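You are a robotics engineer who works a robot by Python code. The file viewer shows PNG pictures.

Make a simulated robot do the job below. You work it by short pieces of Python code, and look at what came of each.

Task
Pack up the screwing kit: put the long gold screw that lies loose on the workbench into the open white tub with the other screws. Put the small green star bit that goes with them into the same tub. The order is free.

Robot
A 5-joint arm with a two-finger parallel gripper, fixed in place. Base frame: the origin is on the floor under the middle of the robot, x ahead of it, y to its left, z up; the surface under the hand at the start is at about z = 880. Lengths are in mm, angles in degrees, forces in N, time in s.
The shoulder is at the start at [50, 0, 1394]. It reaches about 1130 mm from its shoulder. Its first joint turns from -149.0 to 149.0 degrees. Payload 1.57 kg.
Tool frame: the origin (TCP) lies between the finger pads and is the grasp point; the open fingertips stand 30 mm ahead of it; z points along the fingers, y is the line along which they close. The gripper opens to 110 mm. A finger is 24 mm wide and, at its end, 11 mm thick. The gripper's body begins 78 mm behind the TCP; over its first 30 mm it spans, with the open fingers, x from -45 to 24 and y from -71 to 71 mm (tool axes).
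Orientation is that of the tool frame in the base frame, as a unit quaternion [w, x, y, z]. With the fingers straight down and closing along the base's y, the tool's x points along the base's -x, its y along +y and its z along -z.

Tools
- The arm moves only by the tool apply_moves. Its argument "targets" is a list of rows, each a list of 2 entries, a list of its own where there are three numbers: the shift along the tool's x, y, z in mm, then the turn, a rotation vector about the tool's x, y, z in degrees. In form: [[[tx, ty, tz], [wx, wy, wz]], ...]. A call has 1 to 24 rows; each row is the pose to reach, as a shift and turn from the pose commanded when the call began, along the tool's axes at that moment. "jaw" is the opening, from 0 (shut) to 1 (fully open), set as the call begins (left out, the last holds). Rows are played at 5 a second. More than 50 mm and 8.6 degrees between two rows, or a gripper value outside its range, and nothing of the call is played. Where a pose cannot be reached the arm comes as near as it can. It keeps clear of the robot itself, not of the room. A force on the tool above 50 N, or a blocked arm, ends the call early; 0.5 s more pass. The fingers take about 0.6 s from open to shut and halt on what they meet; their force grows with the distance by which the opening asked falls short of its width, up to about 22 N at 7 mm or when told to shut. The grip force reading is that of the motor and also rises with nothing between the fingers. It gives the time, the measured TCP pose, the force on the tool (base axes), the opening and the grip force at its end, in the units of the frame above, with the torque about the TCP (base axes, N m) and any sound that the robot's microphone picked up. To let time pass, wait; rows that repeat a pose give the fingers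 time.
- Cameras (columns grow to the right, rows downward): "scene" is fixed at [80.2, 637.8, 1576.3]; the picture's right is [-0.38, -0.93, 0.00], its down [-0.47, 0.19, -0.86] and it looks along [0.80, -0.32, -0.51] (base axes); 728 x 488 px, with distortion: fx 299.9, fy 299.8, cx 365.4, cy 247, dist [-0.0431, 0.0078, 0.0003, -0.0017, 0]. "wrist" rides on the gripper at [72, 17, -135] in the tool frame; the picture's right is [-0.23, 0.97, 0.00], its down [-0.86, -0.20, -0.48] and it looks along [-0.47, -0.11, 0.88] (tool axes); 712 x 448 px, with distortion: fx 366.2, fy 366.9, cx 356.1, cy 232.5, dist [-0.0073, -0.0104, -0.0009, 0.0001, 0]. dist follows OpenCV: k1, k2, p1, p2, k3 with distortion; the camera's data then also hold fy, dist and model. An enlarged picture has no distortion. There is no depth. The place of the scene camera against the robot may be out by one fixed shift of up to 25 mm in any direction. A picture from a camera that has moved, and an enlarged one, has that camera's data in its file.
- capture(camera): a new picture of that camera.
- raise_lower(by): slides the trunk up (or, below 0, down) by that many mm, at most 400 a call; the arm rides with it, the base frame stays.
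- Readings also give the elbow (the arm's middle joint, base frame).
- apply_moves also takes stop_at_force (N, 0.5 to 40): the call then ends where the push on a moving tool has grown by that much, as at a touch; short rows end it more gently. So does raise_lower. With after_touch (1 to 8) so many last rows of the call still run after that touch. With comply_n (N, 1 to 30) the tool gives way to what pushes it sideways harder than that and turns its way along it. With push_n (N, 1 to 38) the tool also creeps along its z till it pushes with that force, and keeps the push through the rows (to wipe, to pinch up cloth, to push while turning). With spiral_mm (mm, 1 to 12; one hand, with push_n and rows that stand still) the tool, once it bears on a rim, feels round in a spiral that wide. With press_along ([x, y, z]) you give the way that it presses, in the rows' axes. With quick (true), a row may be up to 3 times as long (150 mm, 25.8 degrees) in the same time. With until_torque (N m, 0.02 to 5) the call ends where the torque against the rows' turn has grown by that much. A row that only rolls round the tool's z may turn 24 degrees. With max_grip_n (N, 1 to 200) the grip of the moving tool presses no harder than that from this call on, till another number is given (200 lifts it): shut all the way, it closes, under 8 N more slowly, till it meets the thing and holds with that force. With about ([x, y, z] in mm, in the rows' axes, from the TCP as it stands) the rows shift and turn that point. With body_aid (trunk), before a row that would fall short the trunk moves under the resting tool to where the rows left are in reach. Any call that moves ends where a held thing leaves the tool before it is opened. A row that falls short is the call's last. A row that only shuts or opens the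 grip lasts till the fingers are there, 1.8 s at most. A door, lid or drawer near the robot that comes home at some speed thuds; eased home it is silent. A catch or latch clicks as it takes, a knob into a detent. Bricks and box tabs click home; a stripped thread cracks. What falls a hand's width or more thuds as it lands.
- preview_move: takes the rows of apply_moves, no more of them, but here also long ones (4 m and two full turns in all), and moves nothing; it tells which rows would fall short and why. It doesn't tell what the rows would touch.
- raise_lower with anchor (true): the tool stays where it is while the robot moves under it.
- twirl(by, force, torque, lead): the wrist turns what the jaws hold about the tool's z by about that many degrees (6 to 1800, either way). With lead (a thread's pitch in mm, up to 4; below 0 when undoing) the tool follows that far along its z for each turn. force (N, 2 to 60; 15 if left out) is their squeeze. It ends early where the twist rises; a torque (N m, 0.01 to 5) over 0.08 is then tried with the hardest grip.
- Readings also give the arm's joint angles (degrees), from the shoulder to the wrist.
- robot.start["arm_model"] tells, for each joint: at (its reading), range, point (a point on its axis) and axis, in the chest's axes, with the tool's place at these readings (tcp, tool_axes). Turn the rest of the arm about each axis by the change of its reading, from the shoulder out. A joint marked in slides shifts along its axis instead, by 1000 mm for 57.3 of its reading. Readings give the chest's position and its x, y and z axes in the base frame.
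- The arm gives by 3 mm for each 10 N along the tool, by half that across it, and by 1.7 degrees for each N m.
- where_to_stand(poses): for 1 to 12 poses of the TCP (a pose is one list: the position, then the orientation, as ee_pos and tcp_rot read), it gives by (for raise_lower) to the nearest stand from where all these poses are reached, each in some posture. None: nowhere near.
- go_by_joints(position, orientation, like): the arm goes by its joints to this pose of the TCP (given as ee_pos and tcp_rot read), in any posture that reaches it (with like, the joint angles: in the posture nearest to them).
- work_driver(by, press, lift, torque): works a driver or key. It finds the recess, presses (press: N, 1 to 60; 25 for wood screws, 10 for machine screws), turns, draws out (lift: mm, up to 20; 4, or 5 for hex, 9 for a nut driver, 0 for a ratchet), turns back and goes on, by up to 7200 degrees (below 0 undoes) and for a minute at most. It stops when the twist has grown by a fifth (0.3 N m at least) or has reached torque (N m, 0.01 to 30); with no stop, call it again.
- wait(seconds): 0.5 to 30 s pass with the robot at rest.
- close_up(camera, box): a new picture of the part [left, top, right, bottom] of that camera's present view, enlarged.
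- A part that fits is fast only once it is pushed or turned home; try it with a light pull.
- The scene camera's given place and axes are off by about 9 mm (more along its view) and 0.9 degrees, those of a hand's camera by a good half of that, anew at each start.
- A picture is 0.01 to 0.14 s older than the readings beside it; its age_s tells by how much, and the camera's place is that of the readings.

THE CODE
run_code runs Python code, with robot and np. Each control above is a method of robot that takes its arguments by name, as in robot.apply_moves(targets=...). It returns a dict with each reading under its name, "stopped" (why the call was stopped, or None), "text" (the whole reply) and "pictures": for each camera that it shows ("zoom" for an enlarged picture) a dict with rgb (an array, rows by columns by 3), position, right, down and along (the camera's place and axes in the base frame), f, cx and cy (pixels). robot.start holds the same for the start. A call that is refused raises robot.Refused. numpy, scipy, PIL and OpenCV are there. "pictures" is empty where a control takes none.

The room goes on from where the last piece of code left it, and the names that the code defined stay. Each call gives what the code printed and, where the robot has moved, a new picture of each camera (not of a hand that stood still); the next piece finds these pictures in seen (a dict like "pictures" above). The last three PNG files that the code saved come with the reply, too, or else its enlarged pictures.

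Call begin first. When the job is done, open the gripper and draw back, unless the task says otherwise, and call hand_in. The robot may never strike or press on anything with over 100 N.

Request:
begin()

```text
The code runs in /workdir/runs/start0.
t: 0.0
ee_pos: [425.6, -408.2, 1156.6]
tcp_rot: [-0.001, 0.0, 1.0, 0.0]
ft_force: [0.2, 1.1, -0.5]
ft_torque: [0.02, 0.0, -0.03]
opening: 110.1
grasp_force: 0.1
joint angles: [47.5, 0.0, 0.0, 2.0, 0.0, -90.0, -47.5]
elbow: [359.7, -335.9, 1394.5]
trunk travel left (down, up): [-889.0, 81.0]
chest position: [-1.5, 0.2, 1394.4]
chest axes: [[1.0, 0.0, 0.0], [0.0, 1.0, 0.0], [0.0, 0.0, 1.0]]
at 0 s; pictures: scene, wrist
```

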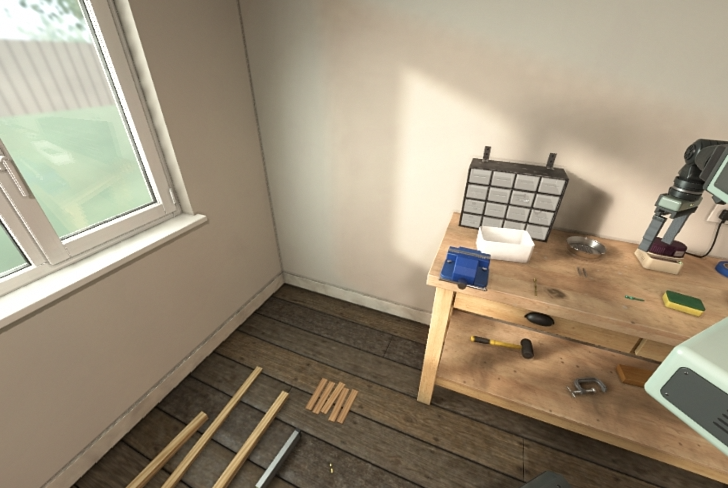

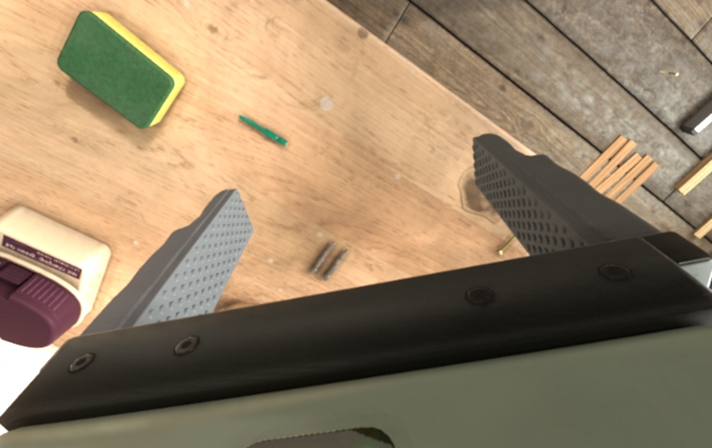

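```python
print(robot.start.keys())
print(robot.start["arm_model"])
for c,p in robot.start["pictures"].items():
    print(c,{k:v for k,v in p.items() if k!='rgb'})
from PIL import Image
r=robot.close_up(camera="scene",box=[420,140,728,346]); Image.fromarray(r["pictures"]["zoom"]["rgb"]).save("a.png")
r=robot.close_up(camera="scene",box=[470,215,590,310]); Image.fromarray(r["pictures"]["zoom"]["rgb"]).save("b.png")
r=robot.close_up(camera="wrist",box=[210,90,390,300]); Image.fromarray(r["pictures"]["zoom"]["rgb"]).save("c.png")
print(r["text"])
```

```text
dict_keys(['stopped', 'text', 't', 'ee_pos', 'tcp_rot', 'ft_force', 'ft_torque', 'opening', 'grasp_force', 'joint angles', 'elbow', 'trunk travel left (down, up)', 'chest position', 'chest axes', 'pictures', 'arm_model'])
{'at': [47.49, 0.01, 0.0, 2.0, 0.01, -90.03, -47.45], 'range': [[-147.0, 147.0], [0.0, 0.0], [0.0, 0.0], [0.0, 22.0], [-164.0, 164.0], [-115.0, 115.0], [-172.0, 172.0]], 'point': [[50.0, 0.0, -109.8], [50.0, 0.0, 0.2], [320.3, -294.8, 0.2], [357.4, -335.3, 0.2], [357.4, -335.3, 0.2], [425.0, -409.0, 0.2], [425.0, -409.0, -64.8]], 'axis': [[0.0, 0.0, -1.0], [0.0, 0.0, 0.0], [0.0, 0.0, 0.0], [0.6757, -0.7371, 0.0], [0.6757, -0.7371, 0.0], [-0.7371, -0.6757, -0.0002], [-0.0002, 0.0005, -1.0]], 'slides': [False, False, False, True, False, False, False], 'tcp': [424.9, -408.9, -237.8], 'tool_axes': [[-1.0, 0.0006, 0.0002], [0.0006, 1.0, 0.0005], [-0.0002, 0.0005, -1.0]]}
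scene {'position': array([  80.2,  637.8, 1576.3]), 'right': array([-0.3759, -0.9267,  0.    ]), 'down': array([-0.468 ,  0.1899, -0.8631]), 'along': array([ 0.7998, -0.3244, -0.5051]), 'f': 299.9, 'cx': 365.4, 'cy': 247.0, 'fy': 299.8, 'dist': array([-0.0431,  0.0078,  0.0003, -0.0017,  0.    ]), 'model': 'radial', 'age_s': 0.049}
wrist {'position': array([ 352.1, -391.7, 1290.8]), 'right': array([0.2279, 0.9737, 0.0029]), 'down': array([ 0.8549, -0.2016,  0.478 ]), 'along': array([ 0.4661, -0.1066, -0.8783]), 'f': 366.2, 'cx': 356.1, 'cy': 232.5, 'fy': 366.9, 'dist': array([-0.0073, -0.0104, -0.0009,  0.0001,  0.    ]), 'model': 'radial', 'age_s': 0.031}
2.14 times; it has an f, cx and cy of its own
at 0 s; pictures: a.png, b.png, c.png
```

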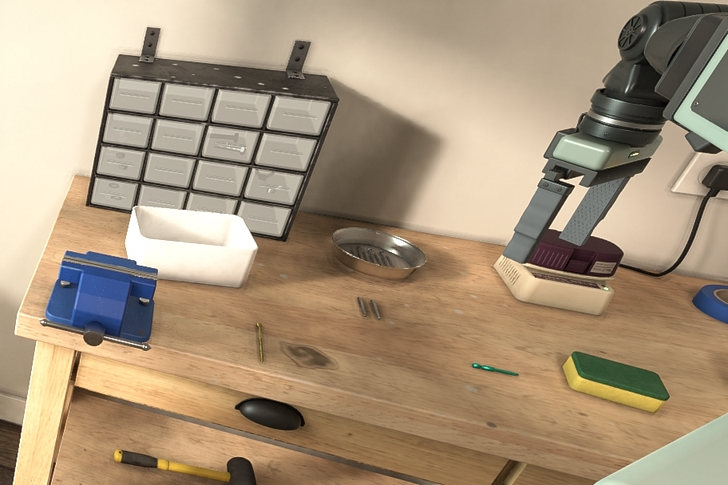

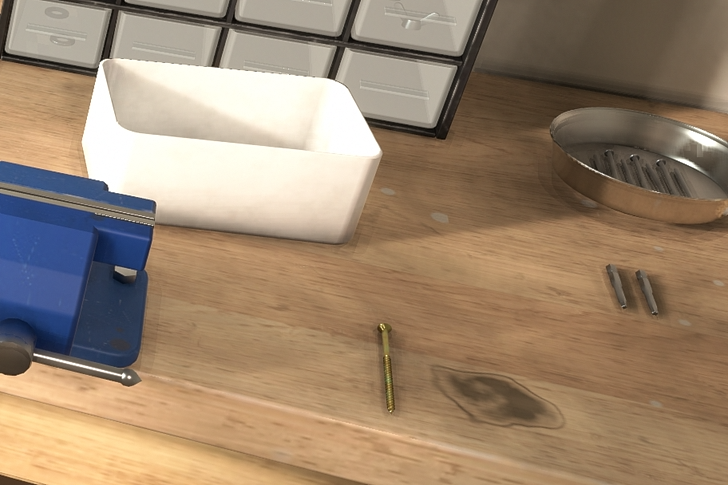

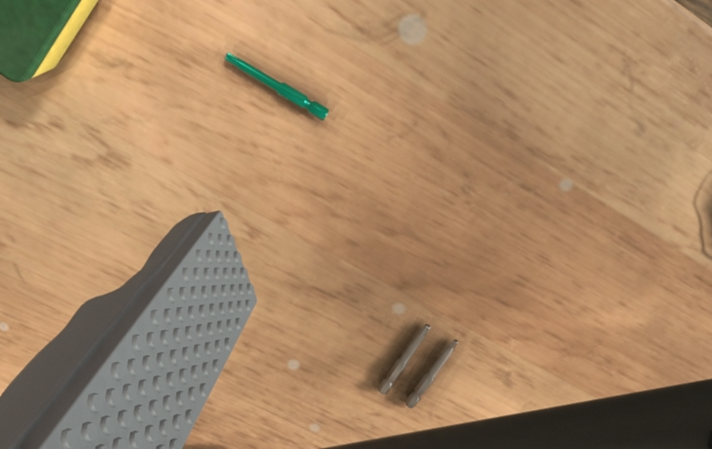

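```python
import cv2
from scipy.spatial.transform import Rotation as Rot
def ray(p,u,v):
    if 'dist' in p and p.get('dist') is not None:
        K=np.array([[p['f'],0,p['cx']],[0,p.get('fy',p['f']),p['cy']],[0,0,1]])
        x,y=cv2.undistortPoints(np.array([[[u,v]]],float),K,np.array(p['dist'],float))[0,0]
    else:
        x=(u-p['cx'])/p['f'];y=(v-p['cy'])/p.get('fy',p['f'])
    d=np.array(p['along'])+x*np.array(p['right'])+y*np.array(p['down'])
    return np.array(p['position'],float),d/np.linalg.norm(d)
def onz(p,u,v,z=880):
    o,d=ray(p,u,v);return o+d*(z-o[2])/d[2]
def tri(rays):
    A=np.zeros((3,3));b=np.zeros(3)
    for o,d in rays:
        M=np.eye(3)-np.outer(d,d);A+=M;b+=M@o
    x=np.linalg.solve(A,b)
    return x,[round(float(np.linalg.norm((np.eye(3)-np.outer(d,d))@(x-o))),2) for o,d in rays]
def proj(p,X):
    d=np.array(X,float)-p['position']
    c=np.array([d@p['right'],d@p['down'],d@p['along']])
    K=np.array([[p['f'],0,p['cx']],[0,p.get('fy',p['f']),p['cy']],[0,0,1]])
    return cv2.projectPoints(c[None],np.zeros(3),np.zeros(3),K,np.array(p.get('dist',np.zeros(5)),float))[0][0,0]
np.set_printoptions(precision=1,suppress=True)
S=robot.start["pictures"]["scene"];W=robot.start["pictures"]["wrist"]
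print('green',onz(W,239,117),onz(W,287,144),onz(S,625,296),onz(S,643,300))
print('screw',onz(W,500,252),onz(S,533,279),onz(S,535,296))
print('tub bottom',onz(S,527,262),onz(S,482,259))
print('tub rim',[onz(S,u,v,950) for u,v in [(487,226),(526,229),(533,245),(489,241)]])
print('bench edge',onz(W,330,0),onz(W,530,150),onz(S,427,276),onz(S,700,350))
print('sponge',onz(W,120,70,905), 'bits', onz(W,330,260),onz(S,582,272))
print(tri([ray(W,239,117),ray(S,643,300)]))
```

```text
green [ 401.5 -533.3  880. ] [ 441.7 -491.6  880. ] [ 490.6 -564.3  880. ] [ 449.6 -603.2  880. ]
screw [ 642.2 -263.5  880. ] [ 703.2 -328.1  880. ] [ 623.3 -249.4  880. ]
tub bottom [ 803.9 -404.8  880. ] [ 897.3 -239.4  880. ]
tub rim [array([1037.9, -373.6,  950. ]), array([ 943.9, -524.7,  950. ]), array([ 819.9, -431.2,  950. ]), array([ 918.7, -279. ,  950. ])]
bench edge [ 319.6 -408.4  880. ] [ 511.5 -223.9  880. ] [880.7  50.1 880. ] [ 239.9 -510.8  880. ]
sponge [ 329.8 -620.9  905. ] bits [ 602.7 -484.9  880. ] [ 659.4 -559.3  880. ]
(array([ 408.1, -511.3,  933.4]), [13.52, 13.52])
at 0 s; pictures: none, as the robot has not moved
```

```python
R0=np.diag([-1.,1,-1])
def Rof(r):
    w,x,y,z=r['tcp_rot'];return Rot.from_quat([x,y,z,w]).as_matrix()
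def Ryaw(yaw): return Rot.from_euler('z',yaw,degrees=True).as_matrix()@R0
cmd={'p':np.array(robot.start['ee_pos'],float),'R':Rof(robot.start)}
last=robot.start
def rows_to(p,R,step=30,astep=7):
    dp=cmd['R'].T@(np.array(p,float)-cmd['p'])
    rv=Rot.from_matrix(cmd['R'].T@R).as_rotvec(degrees=True)
    n=int(max(1,np.ceil(np.linalg.norm(dp)/step),np.ceil(np.linalg.norm(rv)/astep)))
    return [[list(map(float,dp*i/n)),list(map(float,rv*i/n))] for i in range(1,n+1)]
def show(r):
    print({k:r[k] for k in ['t','stopped','ee_pos','tcp_rot','ft_force','opening','grasp_force','joint angles'] if k in r})
def move(p,R=None,step=30,astep=7,hold=1,quiet=False,**kw):
    global last
    if R is None:R=cmd['R']
    elif np.isscalar(R):R=Ryaw(R)
    rows=rows_to(p,R,step,astep)
    assert len(rows)<=24,len(rows)
    rows=rows+[rows[-1]]*min(hold,24-len(rows))
    r=robot.apply_moves(targets=rows,**kw)
    last=r
    if r['stopped'] or np.linalg.norm(np.array(r['ee_pos'])-p)>6:
        cmd['p']=np.array(r['ee_pos'],float);cmd['R']=Rof(r);print(r['text'])
    else:
        cmd['p']=np.array(p,float);cmd['R']=R
        if not quiet: show(r)
    return r
def prev(p,R,**k):
    if np.isscalar(R):R=Ryaw(R)
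    print(robot.preview_move(targets=rows_to(p,R,**k))['text'])
prev([590,-250,1156],0)
r=move([590,-250,1156],0)
print(r['text'], r['pictures'].keys())
```

```text
every row is in reach
{'t': 2.3, 'stopped': None, 'ee_pos': [590.0, -249.8, 1156.0], 'tcp_rot': [-0.001, 0.001, 1.0, 0.0], 'ft_force': [-0.7, 0.6, -0.2], 'opening': 110.1, 'grasp_force': 0.0, 'joint angles': [24.8, 0.0, 0.0, 4.3, 0.0, -90.0, -24.8]}
t: 2.3
ee_pos: [590.0, -249.8, 1156.0]
tcp_rot: [-0.001, 0.001, 1.0, 0.0]
ft_force: [-0.7, 0.6, -0.2]
ft_torque: [0.01, -0.01, -0.02]
opening: 110.1
grasp_force: 0.0
joint angles: [24.8, 0.0, 0.0, 4.3, 0.0, -90.0, -24.8]
elbow: [501.5, -209.7, 1392.3]
joints allow a turn about the tool's z of: [190.0, -140.0]
trunk travel left (down, up): [-889.0, 81.0]
chest position: [-1.4, 0.3, 1394.4]
chest axes: [[1.0, 0.0, -0.0001], [0.0, 1.0, -0.0001], [0.0001, 0.0001, 1.0]] dict_keys([])
at 2 s; pictures: scene, wrist
```

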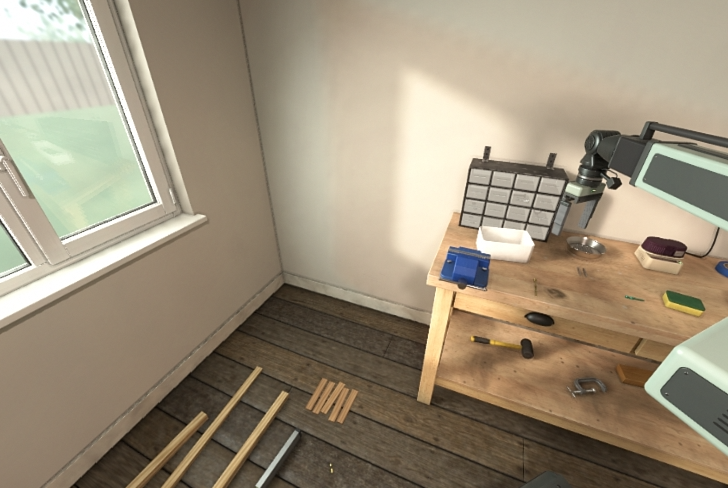

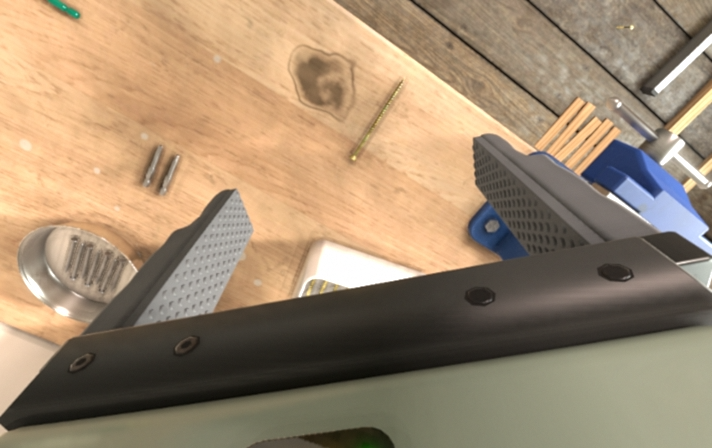

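```python
W1=seen['wrist']
print('screw head',tri([ray(W,500,252),ray(W1,353,158)]))
print('green',tri([ray(W,287,144),ray(W1,80,16)]))
print('spot',tri([ray(W,398,177),ray(W1,217,59)]))
print('screw',onz(W1,353,158),onz(W1,402,80),'tub',onz(W1,318,240),onz(W1,302,280,950))
def zoom(cam,box,name):
    r=robot.close_up(camera=cam,box=box);p=r["pictures"]["zoom"];Image.fromarray(p["rgb"]).save(name);return p
Z1=zoom('wrist',[300,60,460,170],'a.png')
prev([740,-290,1200],0)
r=move([740,-290,1200],0)
```

```text
screw head (array([ 638.2, -264.4,  884.6]), [0.88, 0.88])
green (array([ 440.1, -489.8,  883.2]), [1.3, 1.3])
spot (array([ 507.6, -375.6,  881. ]), [1.33, 1.33])
screw [ 638.9 -264.1  880. ] [ 569.7 -195.   880. ] tub [ 733.9 -333.4  880. ] [ 743.2 -348.5  950. ]
would fall short: row 1, 2, 3, 4, 5, 6 (row 1: the arm can't take that pose from this posture; short by 19.0 mm and 0.0 degrees; no clear posture reaches the last pose from here; with body_aid the robot looks for a place from which the rows are in reach)
t: 3.0
ee_pos: [596.9, -251.8, 1156.6]
tcp_rot: [-0.001, 0.0, 1.0, 0.0]
ft_force: [-0.2, 0.0, 0.0]
ft_torque: [-0.01, 0.02, 0.01]
opening: 110.1
grasp_force: 0.1
joint angles: [24.7, 0.0, 0.0, 4.8, 0.0, -90.1, -24.7]
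elbow: [507.2, -211.0, 1394.1]
out of reach, approached as far as the arm can: row 1 (row 1: the arm can't take that pose from this posture; short by 18.0 mm and 0.0 degrees)
joints allow a turn about the tool's z of: [190.0, -140.0]
trunk travel left (down, up): [-889.0, 81.0]
chest position: [-1.7, 0.3, 1394.4]
chest axes: [[1.0, 0.0, 0.0002], [0.0, 1.0, 0.0], [-0.0002, 0.0, 1.0]]
at 3 s; pictures: scene, wrist, a.png
```

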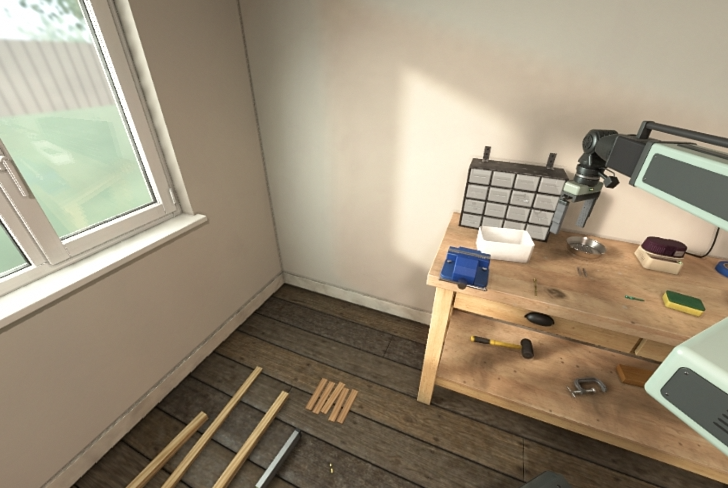

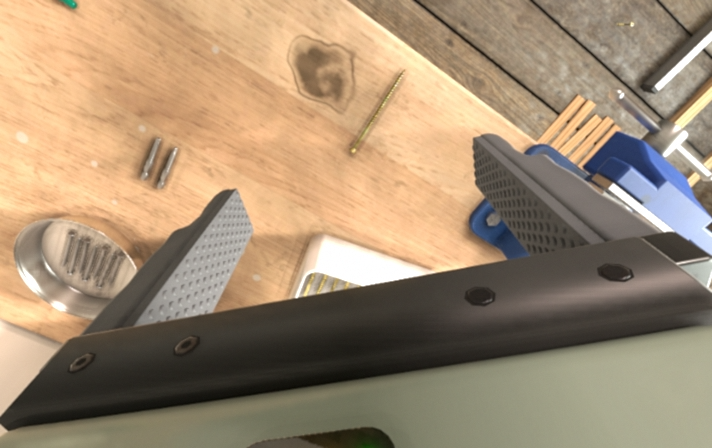

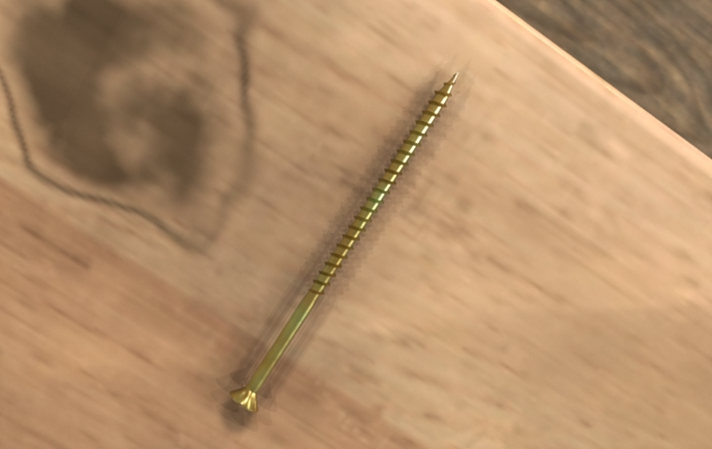

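```python
def lift(by,**kw):
    global last
    r=robot.raise_lower(by=float(by),**kw);last=r
    cmd['p'][2]=r['ee_pos'][2]
    show(r);return r
def toz(z,**kw): return lift(z-last['ee_pos'][2],**kw)
def mxy(x,y,yaw=None,**kw): return move([x,y,cmd['p'][2]],yaw,**kw)
toz(1200)
prev([740,-290,cmd['p'][2]],0)
r=mxy(740,-290,0)
```

```text
{'t': 4.1, 'stopped': None, 'ee_pos': [598.7, -250.8, 1199.1], 'tcp_rot': [-0.001, 0.0, 1.0, 0.0], 'ft_force': [-1.0, 0.2, -0.5], 'opening': 110.1, 'grasp_force': 0.1, 'joint angles': [24.7, 0.0, 0.0, 4.8, 0.0, -90.0, -24.6]}
every row is in reach
{'t': 5.6, 'stopped': None, 'ee_pos': [737.9, -291.1, 1199.5], 'tcp_rot': [-0.002, 0.0, 1.0, 0.0], 'ft_force': [-0.4, -0.1, -0.3], 'opening': 110.1, 'grasp_force': 0.1, 'joint angles': [22.9, 0.0, 0.0, 13.1, 0.0, -90.1, -22.9]}
at 6 s; pictures: scene, wrist
```

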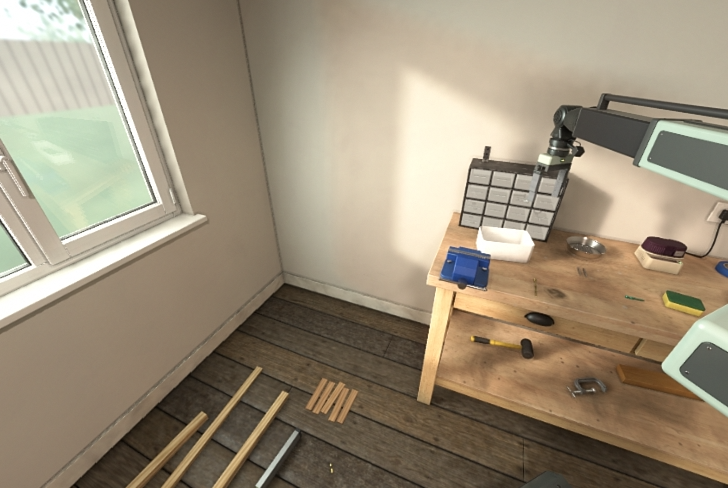

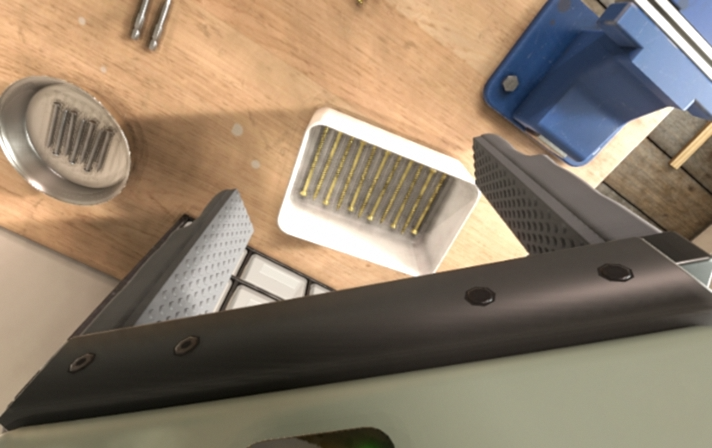

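```python
W2=seen['wrist']
Z2=zoom('wrist',[250,90,520,290],'a.png')
Z3=zoom('wrist',[0,0,260,220],'b.png')
print(Z2['rgb'].shape)
print(tri([ray(W1,302,277),ray(W2,314,123)]), tri([ray(W1,318,240),ray(W2,322,108)]))
```

```text
(449, 712, 3)
(array([ 729. , -336.2,  967.9]), [5.2, 5.2]) (array([ 730.7, -331. ,  886.5]), [0.83, 0.83])
at 6 s; pictures: a.png, b.png
```

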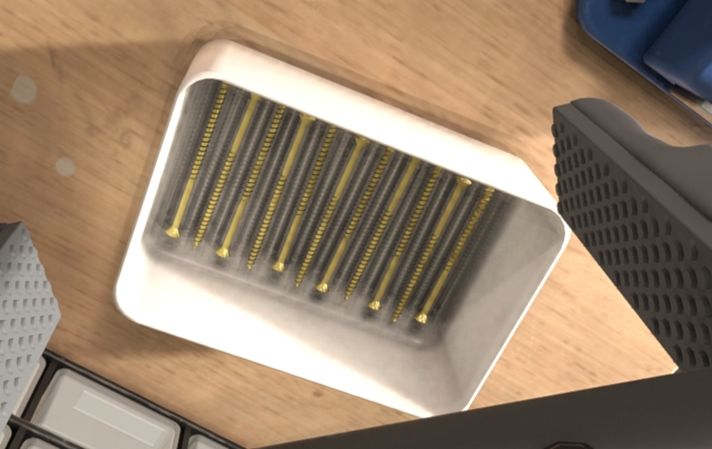

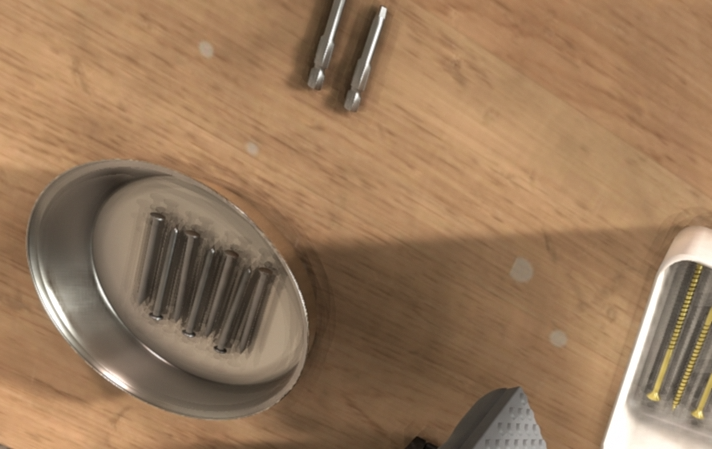

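```python
r=mxy(790,-240,-35)
W3=robot.capture(camera='wrist')['pictures']['wrist']
for z in (940,950,960):
    print(z,[onz(Z2,u,v,z) for u,v in [(188,76),(570,215),(450,425),(113,315)]])
```

```text
{'t': 7.1, 'stopped': None, 'ee_pos': [790.2, -240.5, 1198.9], 'tcp_rot': [-0.001, 0.3, 0.954, -0.001], 'ft_force': [0.2, 0.4, -0.2], 'opening': 110.1, 'grasp_force': 0.1, 'joint angles': [17.9, 0.0, 0.0, 14.8, -0.1, -90.1, 16.9]}
940 [array([ 735.5, -339.7,  940. ]), array([ 846.9, -169.1,  940. ]), array([ 963.8, -246.9,  940. ]), array([ 849.1, -416. ,  940. ])]
950 [array([ 733.8, -338. ,  950. ]), array([ 842.3, -171.7,  950. ]), array([ 956.3, -247.6,  950. ]), array([ 844.4, -412.4,  950. ])]
960 [array([ 732. , -336.3,  960. ]), array([ 837.7, -174.3,  960. ]), array([ 948.7, -248.2,  960. ]), array([ 839.7, -408.8,  960. ])]
at 7 s; pictures: scene, wrist
```

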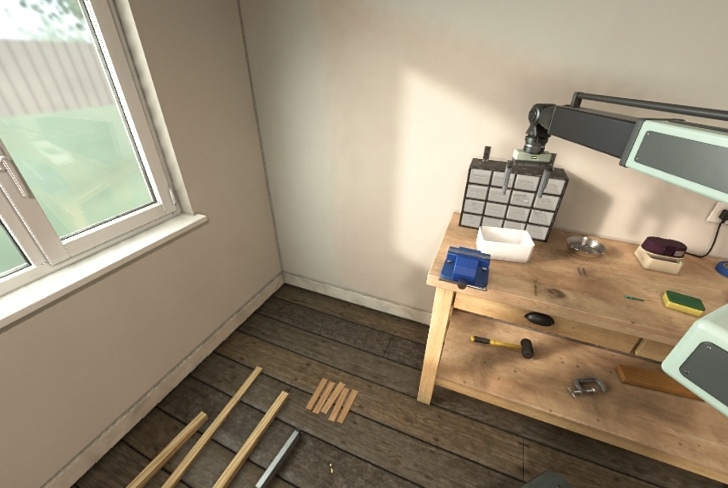

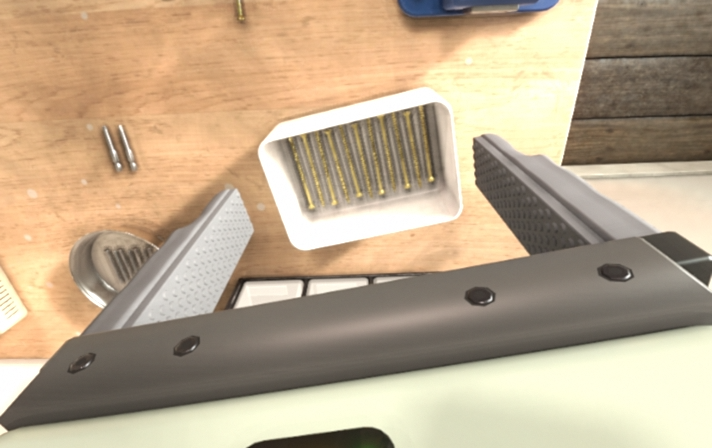

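```python
Z4=zoom('wrist',[230,75,500,275],'a.png')
print('cab',tri([ray(W2,250,249),ray(W3,306,279)]),onz(W3,240,279),onz(W3,420,274))
for z in (940,950,960):
    print(z,[onz(W3,u,v,z) for u,v in [(257,143),(452,99),(464,218),(296,252)]])
```

```text
cab (array([ 915.3, -502.4,  846. ]), [0.7, 0.7]) [ 829.  -548.3  880. ] [1025.7 -358.5  880. ]
940 [array([ 731. , -335.4,  940. ]), array([ 853.8, -164.1,  940. ]), array([ 967.9, -244. ,  940. ]), array([ 846.9, -417.3,  940. ])]
950 [array([ 731.3, -331.6,  950. ]), array([ 850.9, -164.6,  950. ]), array([ 962.1, -242.5,  950. ]), array([ 844.3, -411.4,  950. ])]
960 [array([ 731.5, -327.7,  960. ]), array([ 848.1, -165.1,  960. ]), array([ 956.4, -241. ,  960. ]), array([ 841.6, -405.5,  960. ])]
at 7 s; pictures: a.png
```

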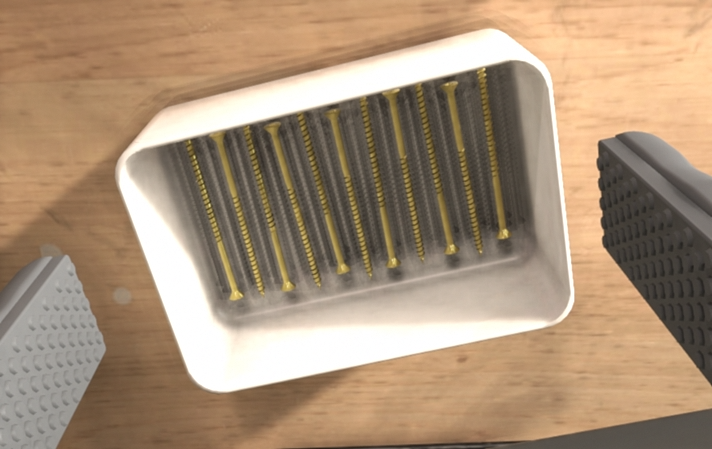

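```python
for a,b in zip([(173,233),(223,253),(279,267),(322,288),(375,305),(423,318)],[(236,297),(289,287),(343,270),(393,263),(451,249),(504,235)]):
    print(tri([ray(Z2,*a),ray(Z4,*b)]))
print('rim',tri([ray(Z2,193,80),ray(Z4,122,155)]),tri([ray(Z2,119,310),ray(Z4,205,388)]),tri([ray(Z2,563,217),ray(Z4,543,68)]))
print('screw',onz(Z1,243,403,884),onz(Z1,457,73,882))
r=mxy(604,-229,-45)
toz(1030)
```

```text
(array([ 838.9, -389. ,  862.4]), [0.05, 0.05])
(array([ 860.5, -363.1,  858.2]), [0.15, 0.15])
(array([ 877.3, -330.8,  860.5]), [0.12, 0.12])
(array([ 897.6, -306.9,  860.3]), [0.4, 0.4])
(array([ 917.1, -276. ,  861.4]), [0.18, 0.18])
(array([ 933.5, -247.5,  862.9]), [0.43, 0.43])
rim (array([ 736.5, -336.6,  936.7]), [2.62, 2.62]) (array([ 845. , -410.4,  942.4]), [0.87, 0.87]) (array([ 860.2, -168.1,  916.6]), [2.55, 2.55])
screw [ 638.4 -264.7  884. ] [ 567.9 -192.   882. ]
{'t': 9.1, 'stopped': None, 'ee_pos': [603.9, -230.5, 1199.2], 'tcp_rot': [0.0, 0.382, 0.924, 0.002], 'ft_force': [-0.7, 0.5, -0.8], 'opening': 110.1, 'grasp_force': 0.0, 'joint angles': [22.6, 0.0, 0.0, 4.6, 0.2, -90.0, 22.3]}
{'t': 11.6, 'stopped': None, 'ee_pos': [604.6, -230.2, 1030.5], 'tcp_rot': [0.0, 0.382, 0.924, 0.002], 'ft_force': [0.1, -0.7, -0.1], 'opening': 110.1, 'grasp_force': 0.2, 'joint angles': [22.6, 0.0, 0.0, 4.6, 0.2, -90.0, 22.3]}
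at 12 s; pictures: scene, wrist
```

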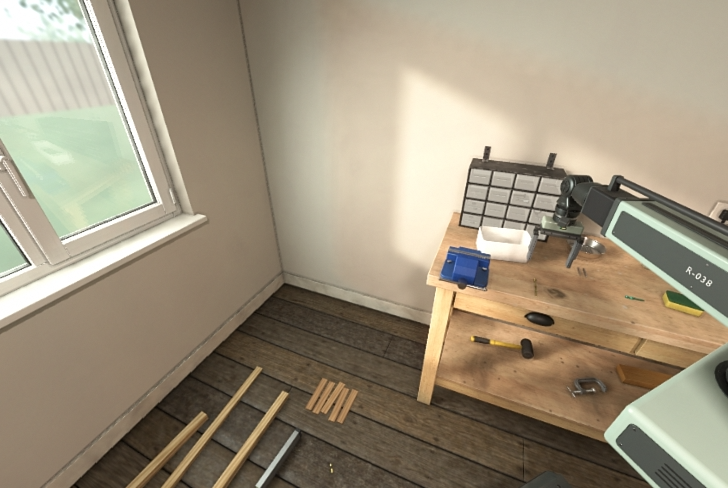

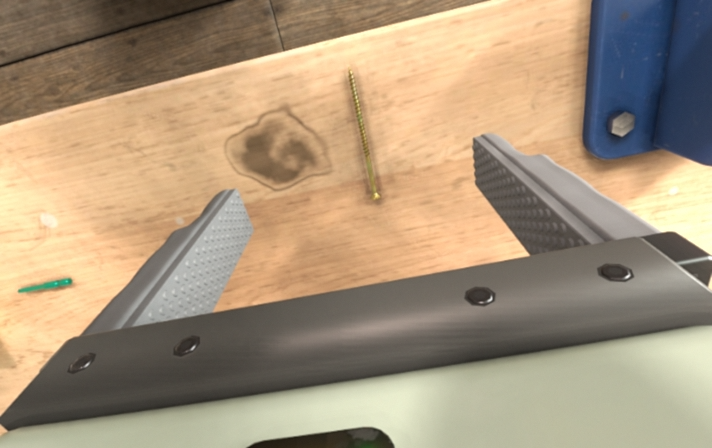

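```python
W4=robot.capture(camera='wrist')['pictures']['wrist']
Z5=zoom('wrist',[250,55,490,215],'a.png')
print('screw',onz(W4,376,197,884),onz(W4,351,69,882))
views=[W,W1,W2,W3,W4]
for (x,y,yaw) in [(560,-300,-45),(560,-300,-90),(560,-300,0),(604,-229,-10),(604,-229,-80),(604,-229,-45)]:
    mxy(x,y,yaw,quiet=True); robot.wait(seconds=0.5)
    views.append(robot.capture(camera='wrist')['pictures']['wrist'])
mask=np.zeros((448,712),np.uint8)
cv2.fillPoly(mask,[np.array([(0,0),(712,0),(712,225),(640,215),(560,140),(480,120),(462,140),(465,190),(515,245),(230,292),(262,230),(240,178),(215,182),(150,240),(70,330),(0,380)])],255)
sift=cv2.SIFT_create(contrastThreshold=0.01)
def feats(v):
    g=cv2.cvtColor(v['rgb'],cv2.COLOR_RGB2GRAY)
    return sift.detectAndCompute(g,mask)
F=[feats(v) for v in views]
bf=cv2.BFMatcher()
M=[]
for i in range(len(views)):
  for j in range(i+1,len(views)):
    ms=bf.knnMatch(F[i][1],F[j][1],k=2)
    for m,n in ms:
        if m.distance<0.7*n.distance:
            a=F[i][0][m.queryIdx].pt;b=F[j][0][m.trainIdx].pt
            A=onz(views[i],*a);B=onz(views[j],*b)
            if np.linalg.norm(A-B)<18: M.append((i,j,a,b))
print(len(M))
```

```text
screw [ 642.4 -258.7  884. ] [ 573.6 -186.7  882. ]
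13138
at 25 s; pictures: scene, wrist, a.png
```

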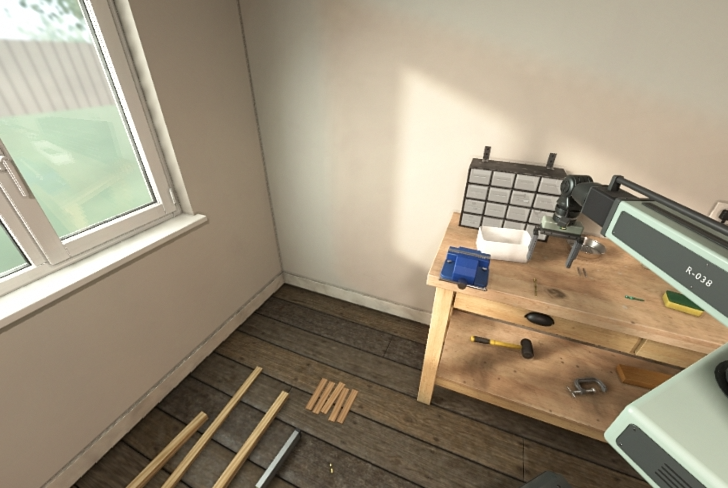

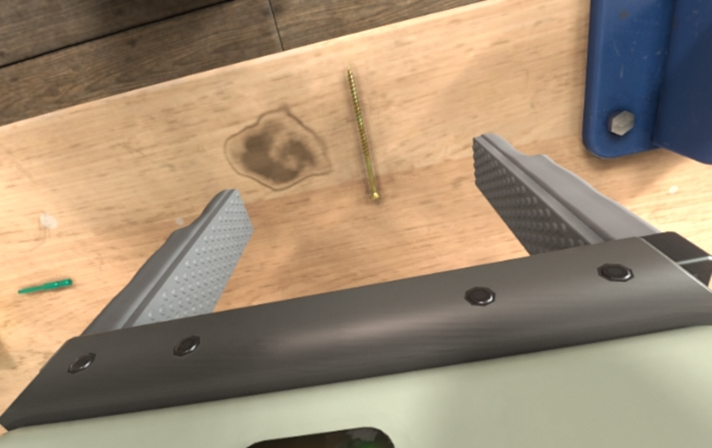

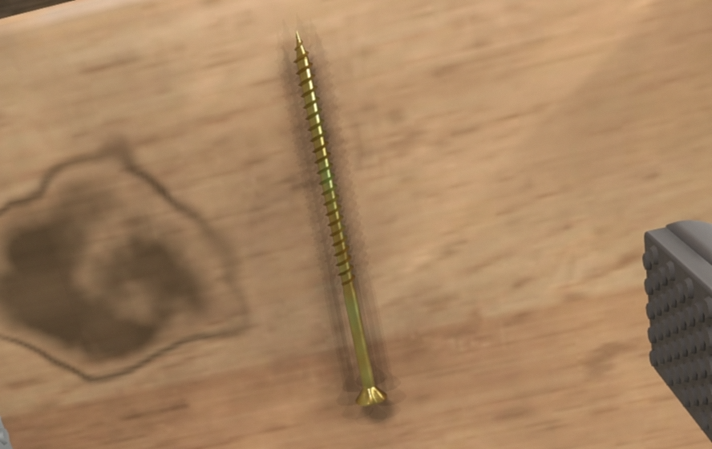

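```python
from scipy.optimize import least_squares
def nrm(p,uv):
    K=np.array([[p['f'],0,p['cx']],[0,p.get('fy',p['f']),p['cy']],[0,0,1]])
    x=cv2.undistortPoints(np.array(uv,float).reshape(-1,1,2),K,np.array(p.get('dist',np.zeros(5)),float))[:,0]
    return np.c_[x,np.ones(len(x))]
Cs=np.array([np.c_[v['right'],v['down'],v['along']] for v in views]);Ps=np.array([v['position'] for v in views])
rng=np.random.default_rng(0)
from collections import defaultdict
g=defaultdict(list)
for m in M:g[m[:2]].append(m)
MM=[]
for k,l in g.items():
    MM+= [l[t] for t in rng.permutation(len(l))[:80]]
I=np.array([m[0] for m in MM]);J=np.array([m[1] for m in MM])
NA=nrm(W,[m[2] for m in MM]);NB=nrm(W,[m[3] for m in MM])
def hit(idx,N,x):
    dR=Rot.from_rotvec(x[3:6],degrees=True).as_matrix()
    o=Ps[idx]+Cs[idx]@x[:3]
    d=np.einsum('nij,nj->ni',Cs[idx],N@dR.T)
    return o+d*((x[6]-o[:,2])/d[:,2])[:,None]
def res(x): return np.r_[(hit(I,NA,x)-hit(J,NB,x))[:,:2].ravel(),x[:3]/3,x[3:6]/0.3]
x0=np.r_[np.zeros(6),880]
s=least_squares(res,x0,loss='soft_l1',f_scale=0.7)
cal=s.x
np.set_printoptions(precision=2)
print(cal,np.median(abs(res(x0))),np.median(abs(res(cal))))
def fix(p):
    q=dict(p)
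    C=np.c_[p['right'],p['down'],p['along']]
    # corrections in the frame of the full wrist camera
    Cw=C if 'dist' in p else p['_C']
    dR=Cw@Rot.from_rotvec(cal[3:6],degrees=True).as_matrix()@Cw.T
    q['position']=p['position']+Cw@cal[:3]
    for k in ('right','down','along'):q[k]=dR@p[k]
    return q
print({k:v for k,v in Z5.items() if k!='rgb'},{k:v for k,v in W4.items() if k!='rgb'})
zb=cal[6]
print('screw',onz(fix(W4),376,197,zb+4),onz(fix(W4),351,69,zb+2))
print('screw',onz(fix(W1),353,158,zb+4),onz(fix(W1),402,80,zb+2))
print('green',onz(fix(W),239,117,zb+3),onz(fix(W),287,144,zb+3),onz(fix(W4),19,291,zb+3),onz(fix(W4),73,282,zb+3))
```

```text
[ -0.28  52.93 -78.19  -0.2    0.16  -0.49 975.56] 3.9204092120944836 0.5792402444400295
{'position': array([ 564.3, -167. , 1166.5]), 'right': array([0.85, 0.53, 0.  ]), 'down': array([ 0.46, -0.75,  0.48]), 'along': array([ 0.25, -0.4 , -0.88]), 'f': 1026.5, 'cx': 316.8, 'cy': 497.9, 'age_s': 0.029} {'position': array([ 564.3, -167. , 1166.5]), 'right': array([0.85, 0.53, 0.  ]), 'down': array([ 0.46, -0.75,  0.48]), 'along': array([ 0.25, -0.4 , -0.88]), 'f': 366.2, 'cx': 356.1, 'cy': 232.5, 'fy': 366.9, 'dist': array([-0.01, -0.01, -0.  ,  0.  ,  0.  ]), 'model': 'radial', 'age_s': 0.029}
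screw [ 647.42 -266.99  979.56] [ 578.3  -195.91  977.56]
screw [ 647.66 -266.08  979.56] [ 578.92 -198.29  977.56]
green [ 412.24 -535.08  978.56] [ 451.71 -493.49  978.56] [ 409.31 -535.78  978.56] [ 452.69 -494.9   978.56]
at 25 s; pictures: none, as the robot has not moved
```

```python
vert=np.array([0,0.478,-0.878]);fw=np.array([0,0.878,0.478])
def full(y): return np.r_[np.array([1,0,0])*y[0]+fw*y[1],y[2:6]]
def res2(y):
    x=full(y);return (hit(I,NA,x)-hit(J,NB,x))[:,:2].ravel()
s=least_squares(res2,[0,0,0,0,0,880],loss='soft_l1',f_scale=0.7)
cal=full(s.x);print(s.x,np.median(abs(res2(s.x))))
def fix(p):
    q=dict(p)
    Cw=np.c_[p['right'],p['down'],p['along']]
    dR=Cw@Rot.from_rotvec(cal[3:6],degrees=True).as_matrix()@Cw.T
    q['position']=p['position']+Cw@cal[:3]
    for k in ('right','down','along'):q[k]=dR@p[k]
    return q
zb=cal[6]
print('screw',onz(fix(Z5),371,401,zb+4),onz(fix(Z5),297,32,zb+2))
print('screw',onz(fix(Z1),243,403,zb+4),onz(fix(Z1),457,73,zb+2))
print('green',onz(fix(W),239,117,zb+3),onz(fix(W),287,144,zb+3),onz(fix(W4),19,291,zb+3),onz(fix(W4),73,282,zb+3))
for a,b in zip([(173,233),(322,288),(423,318)],[(236,297),(393,263),(504,235)]):
    print(tri([ray(fix(Z2),*a),ray(fix(Z4),*b)]))
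print('rim',tri([ray(fix(Z2),193,80),ray(fix(Z4),122,155)]),tri([ray(fix(Z2),119,310),ray(fix(Z4),205,388)]),tri([ray(fix(Z2),563,217),ray(fix(Z4),543,68)]))
for z in (950,960):
    print(z,[onz(fix(Z2),u,v,z) for u,v in [(188,76),(570,215),(450,425),(113,315)]])
    print(z,[onz(fix(W3),u,v,z) for u,v in [(257,143),(452,99),(464,218),(296,252)]])
r=robot.apply_moves(targets=[[[0,0,0],[0,0,0]]]*5,jaw=0.0);show(r)
```

```text
[ -0.15   9.05  -0.25   0.13  -0.43 881.8 ] 0.6239500008324228
screw [ 647.7  -267.57  885.8 ] [ 576.5  -194.69  883.8 ]
screw [ 648.58 -266.91  885.8 ] [ 577.76 -194.98  883.8 ]
green [ 412.43 -534.71  884.8 ] [ 451.95 -493.19  884.8 ] [ 409.31 -535.14  884.8 ] [ 452.73 -494.32  884.8 ]
(array([ 841.06, -385.05,  889.83]), [0.75, 0.75])
(array([ 895.68, -307.05,  888.27]), [0.28, 0.28])
(array([ 928.73, -250.76,  891.19]), [1.04, 1.04])
rim (array([ 743.89, -336.29,  958.7 ]), [1.71, 1.71]) (array([ 847.11, -405.27,  964.52]), [0.14, 0.14]) (array([ 859.17, -176.31,  940.98]), [3.13, 3.13])
950 [array([ 744.58, -340.67,  950.  ]), array([ 851.96, -173.42,  950.  ]), array([ 967.09, -248.43,  950.  ]), array([ 856.21, -414.56,  950.  ])]
950 [array([ 739.  , -340.33,  950.  ]), array([ 857.38, -172.2 ,  950.  ]), array([ 969.5 , -249.37,  950.  ]), array([ 852.92, -419.75,  950.  ])]
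960 [array([ 742.74, -338.97,  960.  ]), array([ 847.33, -176.06,  960.  ]), array([ 959.47, -249.13,  960.  ]), array([ 851.47, -410.94,  960.  ])]
960 [array([ 739.21, -336.46,  960.  ]), array([ 854.51, -172.7 ,  960.  ]), array([ 963.71, -247.86,  960.  ]), array([ 850.17, -413.81,  960.  ])]
{'t': 27.8, 'stopped': None, 'ee_pos': [604.2, -229.7, 1031.1], 'tcp_rot': [0.001, 0.384, 0.924, 0.002], 'ft_force': [-0.5, 0.4, 0.0], 'opening': 0.1, 'grasp_force': 16.8, 'joint angles': [22.6, 0.0, 0.0, 4.6, 0.3, -89.9, 22.5]}
at 28 s; pictures: scene, wrist
```

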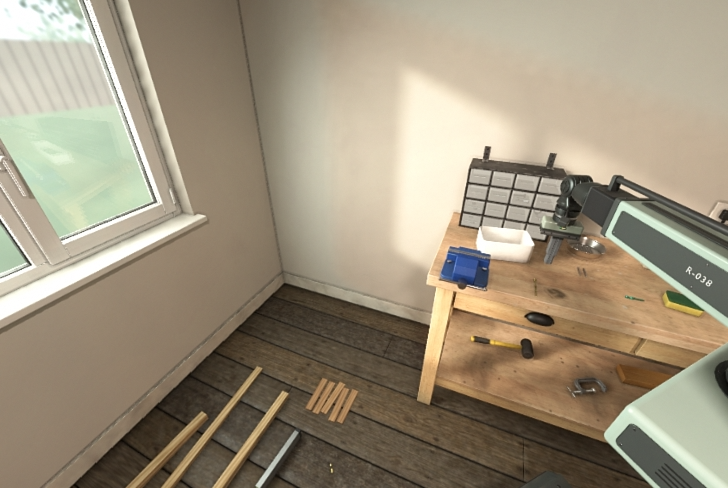

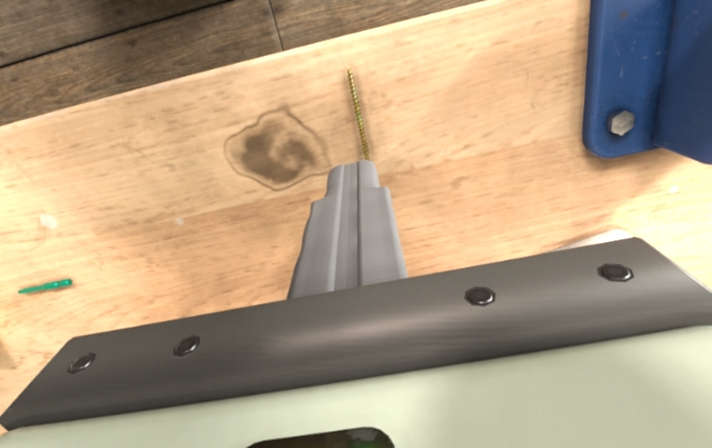

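```python
def toolpt(r,v): return np.array(r['ee_pos'])+Rof(r)@np.array(v,float)
Wc=seen['wrist']
print(proj(fix(Wc),toolpt(r,[12,0,30])),proj(Wc,toolpt(r,[12,0,30])))
r=mxy(615,-233.7,-45.6,jaw=0.3,hold=3)
r=toz(935)
```

```text
[350.17 160.86] [350.31 181.06]
{'t': 28.7, 'stopped': None, 'ee_pos': [616.7, -235.4, 1030.4], 'tcp_rot': [0.0, 0.388, 0.922, 0.002], 'ft_force': [0.1, -0.5, 0.2], 'opening': 33.1, 'grasp_force': 0.2, 'joint angles': [22.6, 0.0, 0.0, 5.3, 0.3, -89.9, 23.0]}
{'t': 30.2, 'stopped': None, 'ee_pos': [617.6, -234.1, 933.9], 'tcp_rot': [0.0, 0.388, 0.922, 0.002], 'ft_force': [-0.6, 0.1, -0.2], 'opening': 33.1, 'grasp_force': 0.0, 'joint angles': [22.6, 0.0, 0.0, 5.3, 0.3, -89.9, 23.0]}
at 30 s; pictures: scene, wrist
```

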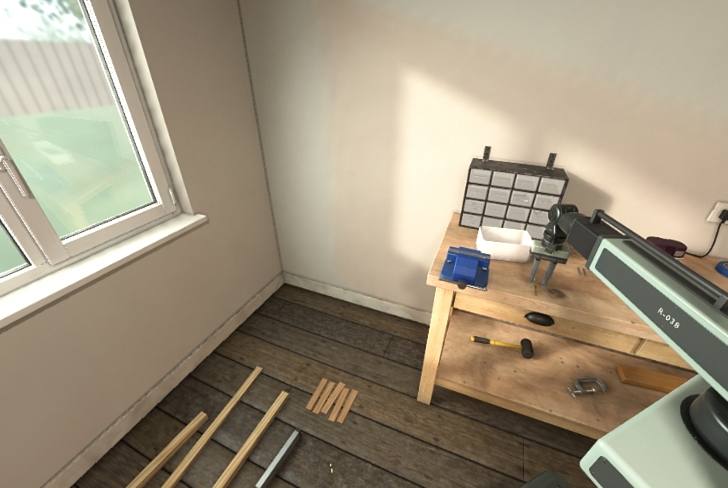

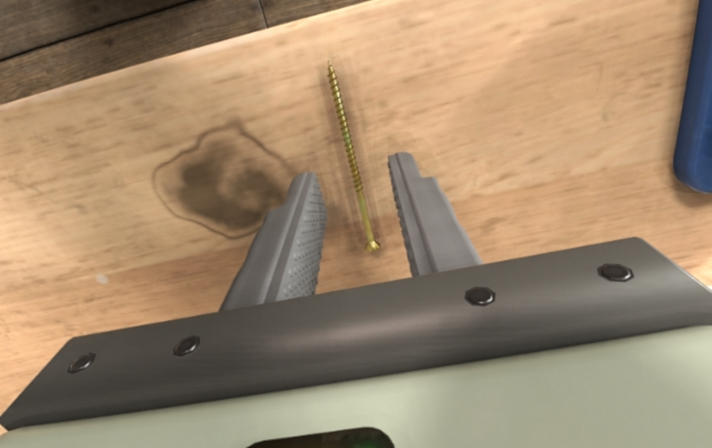

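```python
Wc=fix(seen['wrist'])
h=onz(Wc,372,246,zb+4);t=onz(Wc,329,59,zb+2);print(h,t,(h+t)/2, Rof(last).T@((h+t)/2-last['ee_pos']))
r=toz(919)
r=lift(-14,stop_at_force=3);print(r['text'])
```

```text
[ 647.83 -266.05  885.8 ] [ 577.73 -194.13  883.8 ] [ 612.78 -230.09  884.8 ] [ 6.16 -0.83 49.11]
{'t': 30.9, 'stopped': None, 'ee_pos': [616.9, -233.3, 919.6], 'tcp_rot': [0.0, 0.388, 0.922, 0.002], 'ft_force': [0.5, -0.1, -0.4], 'opening': 33.1, 'grasp_force': 0.0, 'joint angles': [22.6, 0.0, 0.0, 5.3, 0.3, -89.9, 23.0]}
{'t': 32.4, 'stopped': 'the force on the tool passed its limit at 94 N (the readings are from after the stop); the commanded pose is now the measured one', 'ee_pos': [616.9, -234.1, 909.5], 'tcp_rot': [0.0, 0.388, 0.922, 0.002], 'ft_force': [-0.1, 0.1, -0.1], 'opening': 33.1, 'grasp_force': 0.0, 'joint angles': [22.6, 0.0, 0.0, 5.3, 0.3, -89.9, 23.0]}
t: 32.4
ee_pos: [616.9, -234.1, 909.5]
tcp_rot: [0.0, 0.388, 0.922, 0.002]
ft_force: [-0.1, 0.1, -0.1]
ft_torque: [0.01, -0.02, 0.01]
opening: 33.1
grasp_force: 0.0
joint angles: [22.6, 0.0, 0.0, 5.3, 0.3, -89.9, 23.0]
elbow: [521.2, -198.6, 1149.2]
trunk travel left (down, up): [-643.0, 327.0]
chest position: [0.5, -0.1, 1148.2]
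chest axes: [[1.0, 0.0, -0.0001], [0.0, 1.0, 0.0], [0.0001, 0.0, 1.0]]
stops so far: 1, the hardest at 94 N
stopped: the force on the tool passed its limit at 94 N (the readings are from after the stop); the commanded pose is now the measured one
at 32 s; hardest force stop 94 N; pictures: scene, wrist
```

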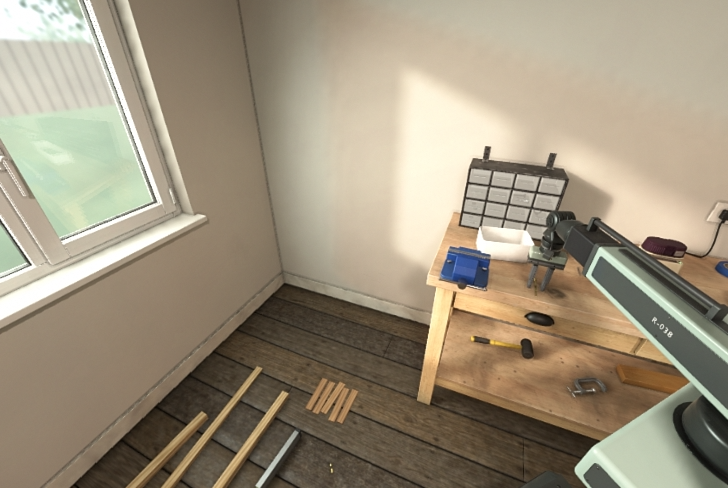

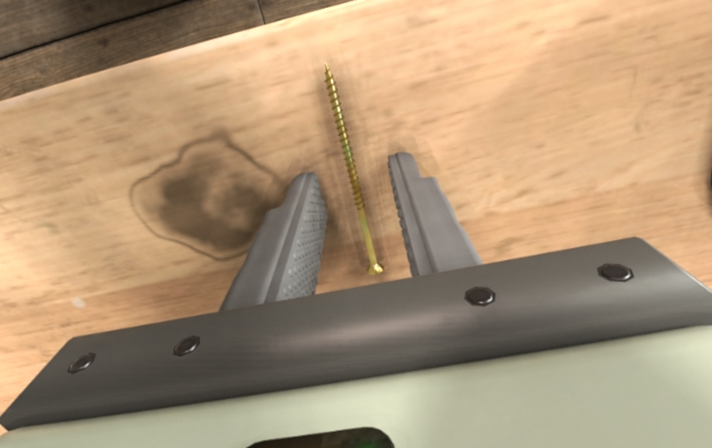

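```python
W5=robot.capture(camera='wrist')['pictures']['wrist']
r=robot.wait(seconds=1);show(r)
Z6=zoom('wrist',[280,125,440,225],'a.png')
Z7=zoom('scene',[510,262,570,302],'b.png')
# bench depth in the fitted camera from the pure trunk moves
def planefit(A,B):
    fa=feats(A);m2=mask.copy();cv2.fillPoly(m2,[np.array([(290,160),(420,140),(500,280),(200,330)])],0)
    fb=sift.detectAndCompute(cv2.cvtColor(B['rgb'],cv2.COLOR_RGB2GRAY),m2)
    ms=[m for m,n in bf.knnMatch(fa[1],fb[1],k=2) if m.distance<0.7*n.distance]
    a=fix(A);b=fix(B);P=[]
    for m in ms:
        x,e=tri([ray(a,*fa[0][m.queryIdx].pt),ray(b,*fb[0][m.trainIdx].pt)])
        if e[0]<1.5 and 860<x[2]<900:P.append(x[2])
    return len(P),np.percentile(P,[25,50,75])
for v in views[4:]:print(planefit(v,W5))
Image.fromarray(np.vstack([cv2.resize(W4['rgb'][170:220,205:275],None,fx=8,fy=8,interpolation=cv2.INTER_CUBIC),cv2.resize(W4['rgb'][120:170,455:525],None,fx=8,fy=8,interpolation=cv2.INTER_CUBIC)])).save('c.png')
```

```text
{'t': 33.4, 'stopped': None, 'ee_pos': [616.8, -234.1, 909.6], 'tcp_rot': [0.0, 0.388, 0.922, 0.002], 'ft_force': [0.4, -0.3, 0.1], 'opening': 33.1, 'grasp_force': 0.2, 'joint angles': [22.6, 0.0, 0.0, 5.3, 0.3, -89.9, 23.0]}
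(173, array([879.14, 880.15, 881.68]))
(139, array([881.17, 881.62, 882.56]))
(45, array([880.76, 881.08, 881.32]))
(69, array([881.29, 881.71, 881.9 ]))
(113, array([880.24, 881.03, 881.6 ]))
(107, array([880.31, 881.53, 883.41]))
(170, array([877.65, 879.74, 884.66]))
at 33 s; pictures: scene, wrist, a.png, b.png, c.png
```

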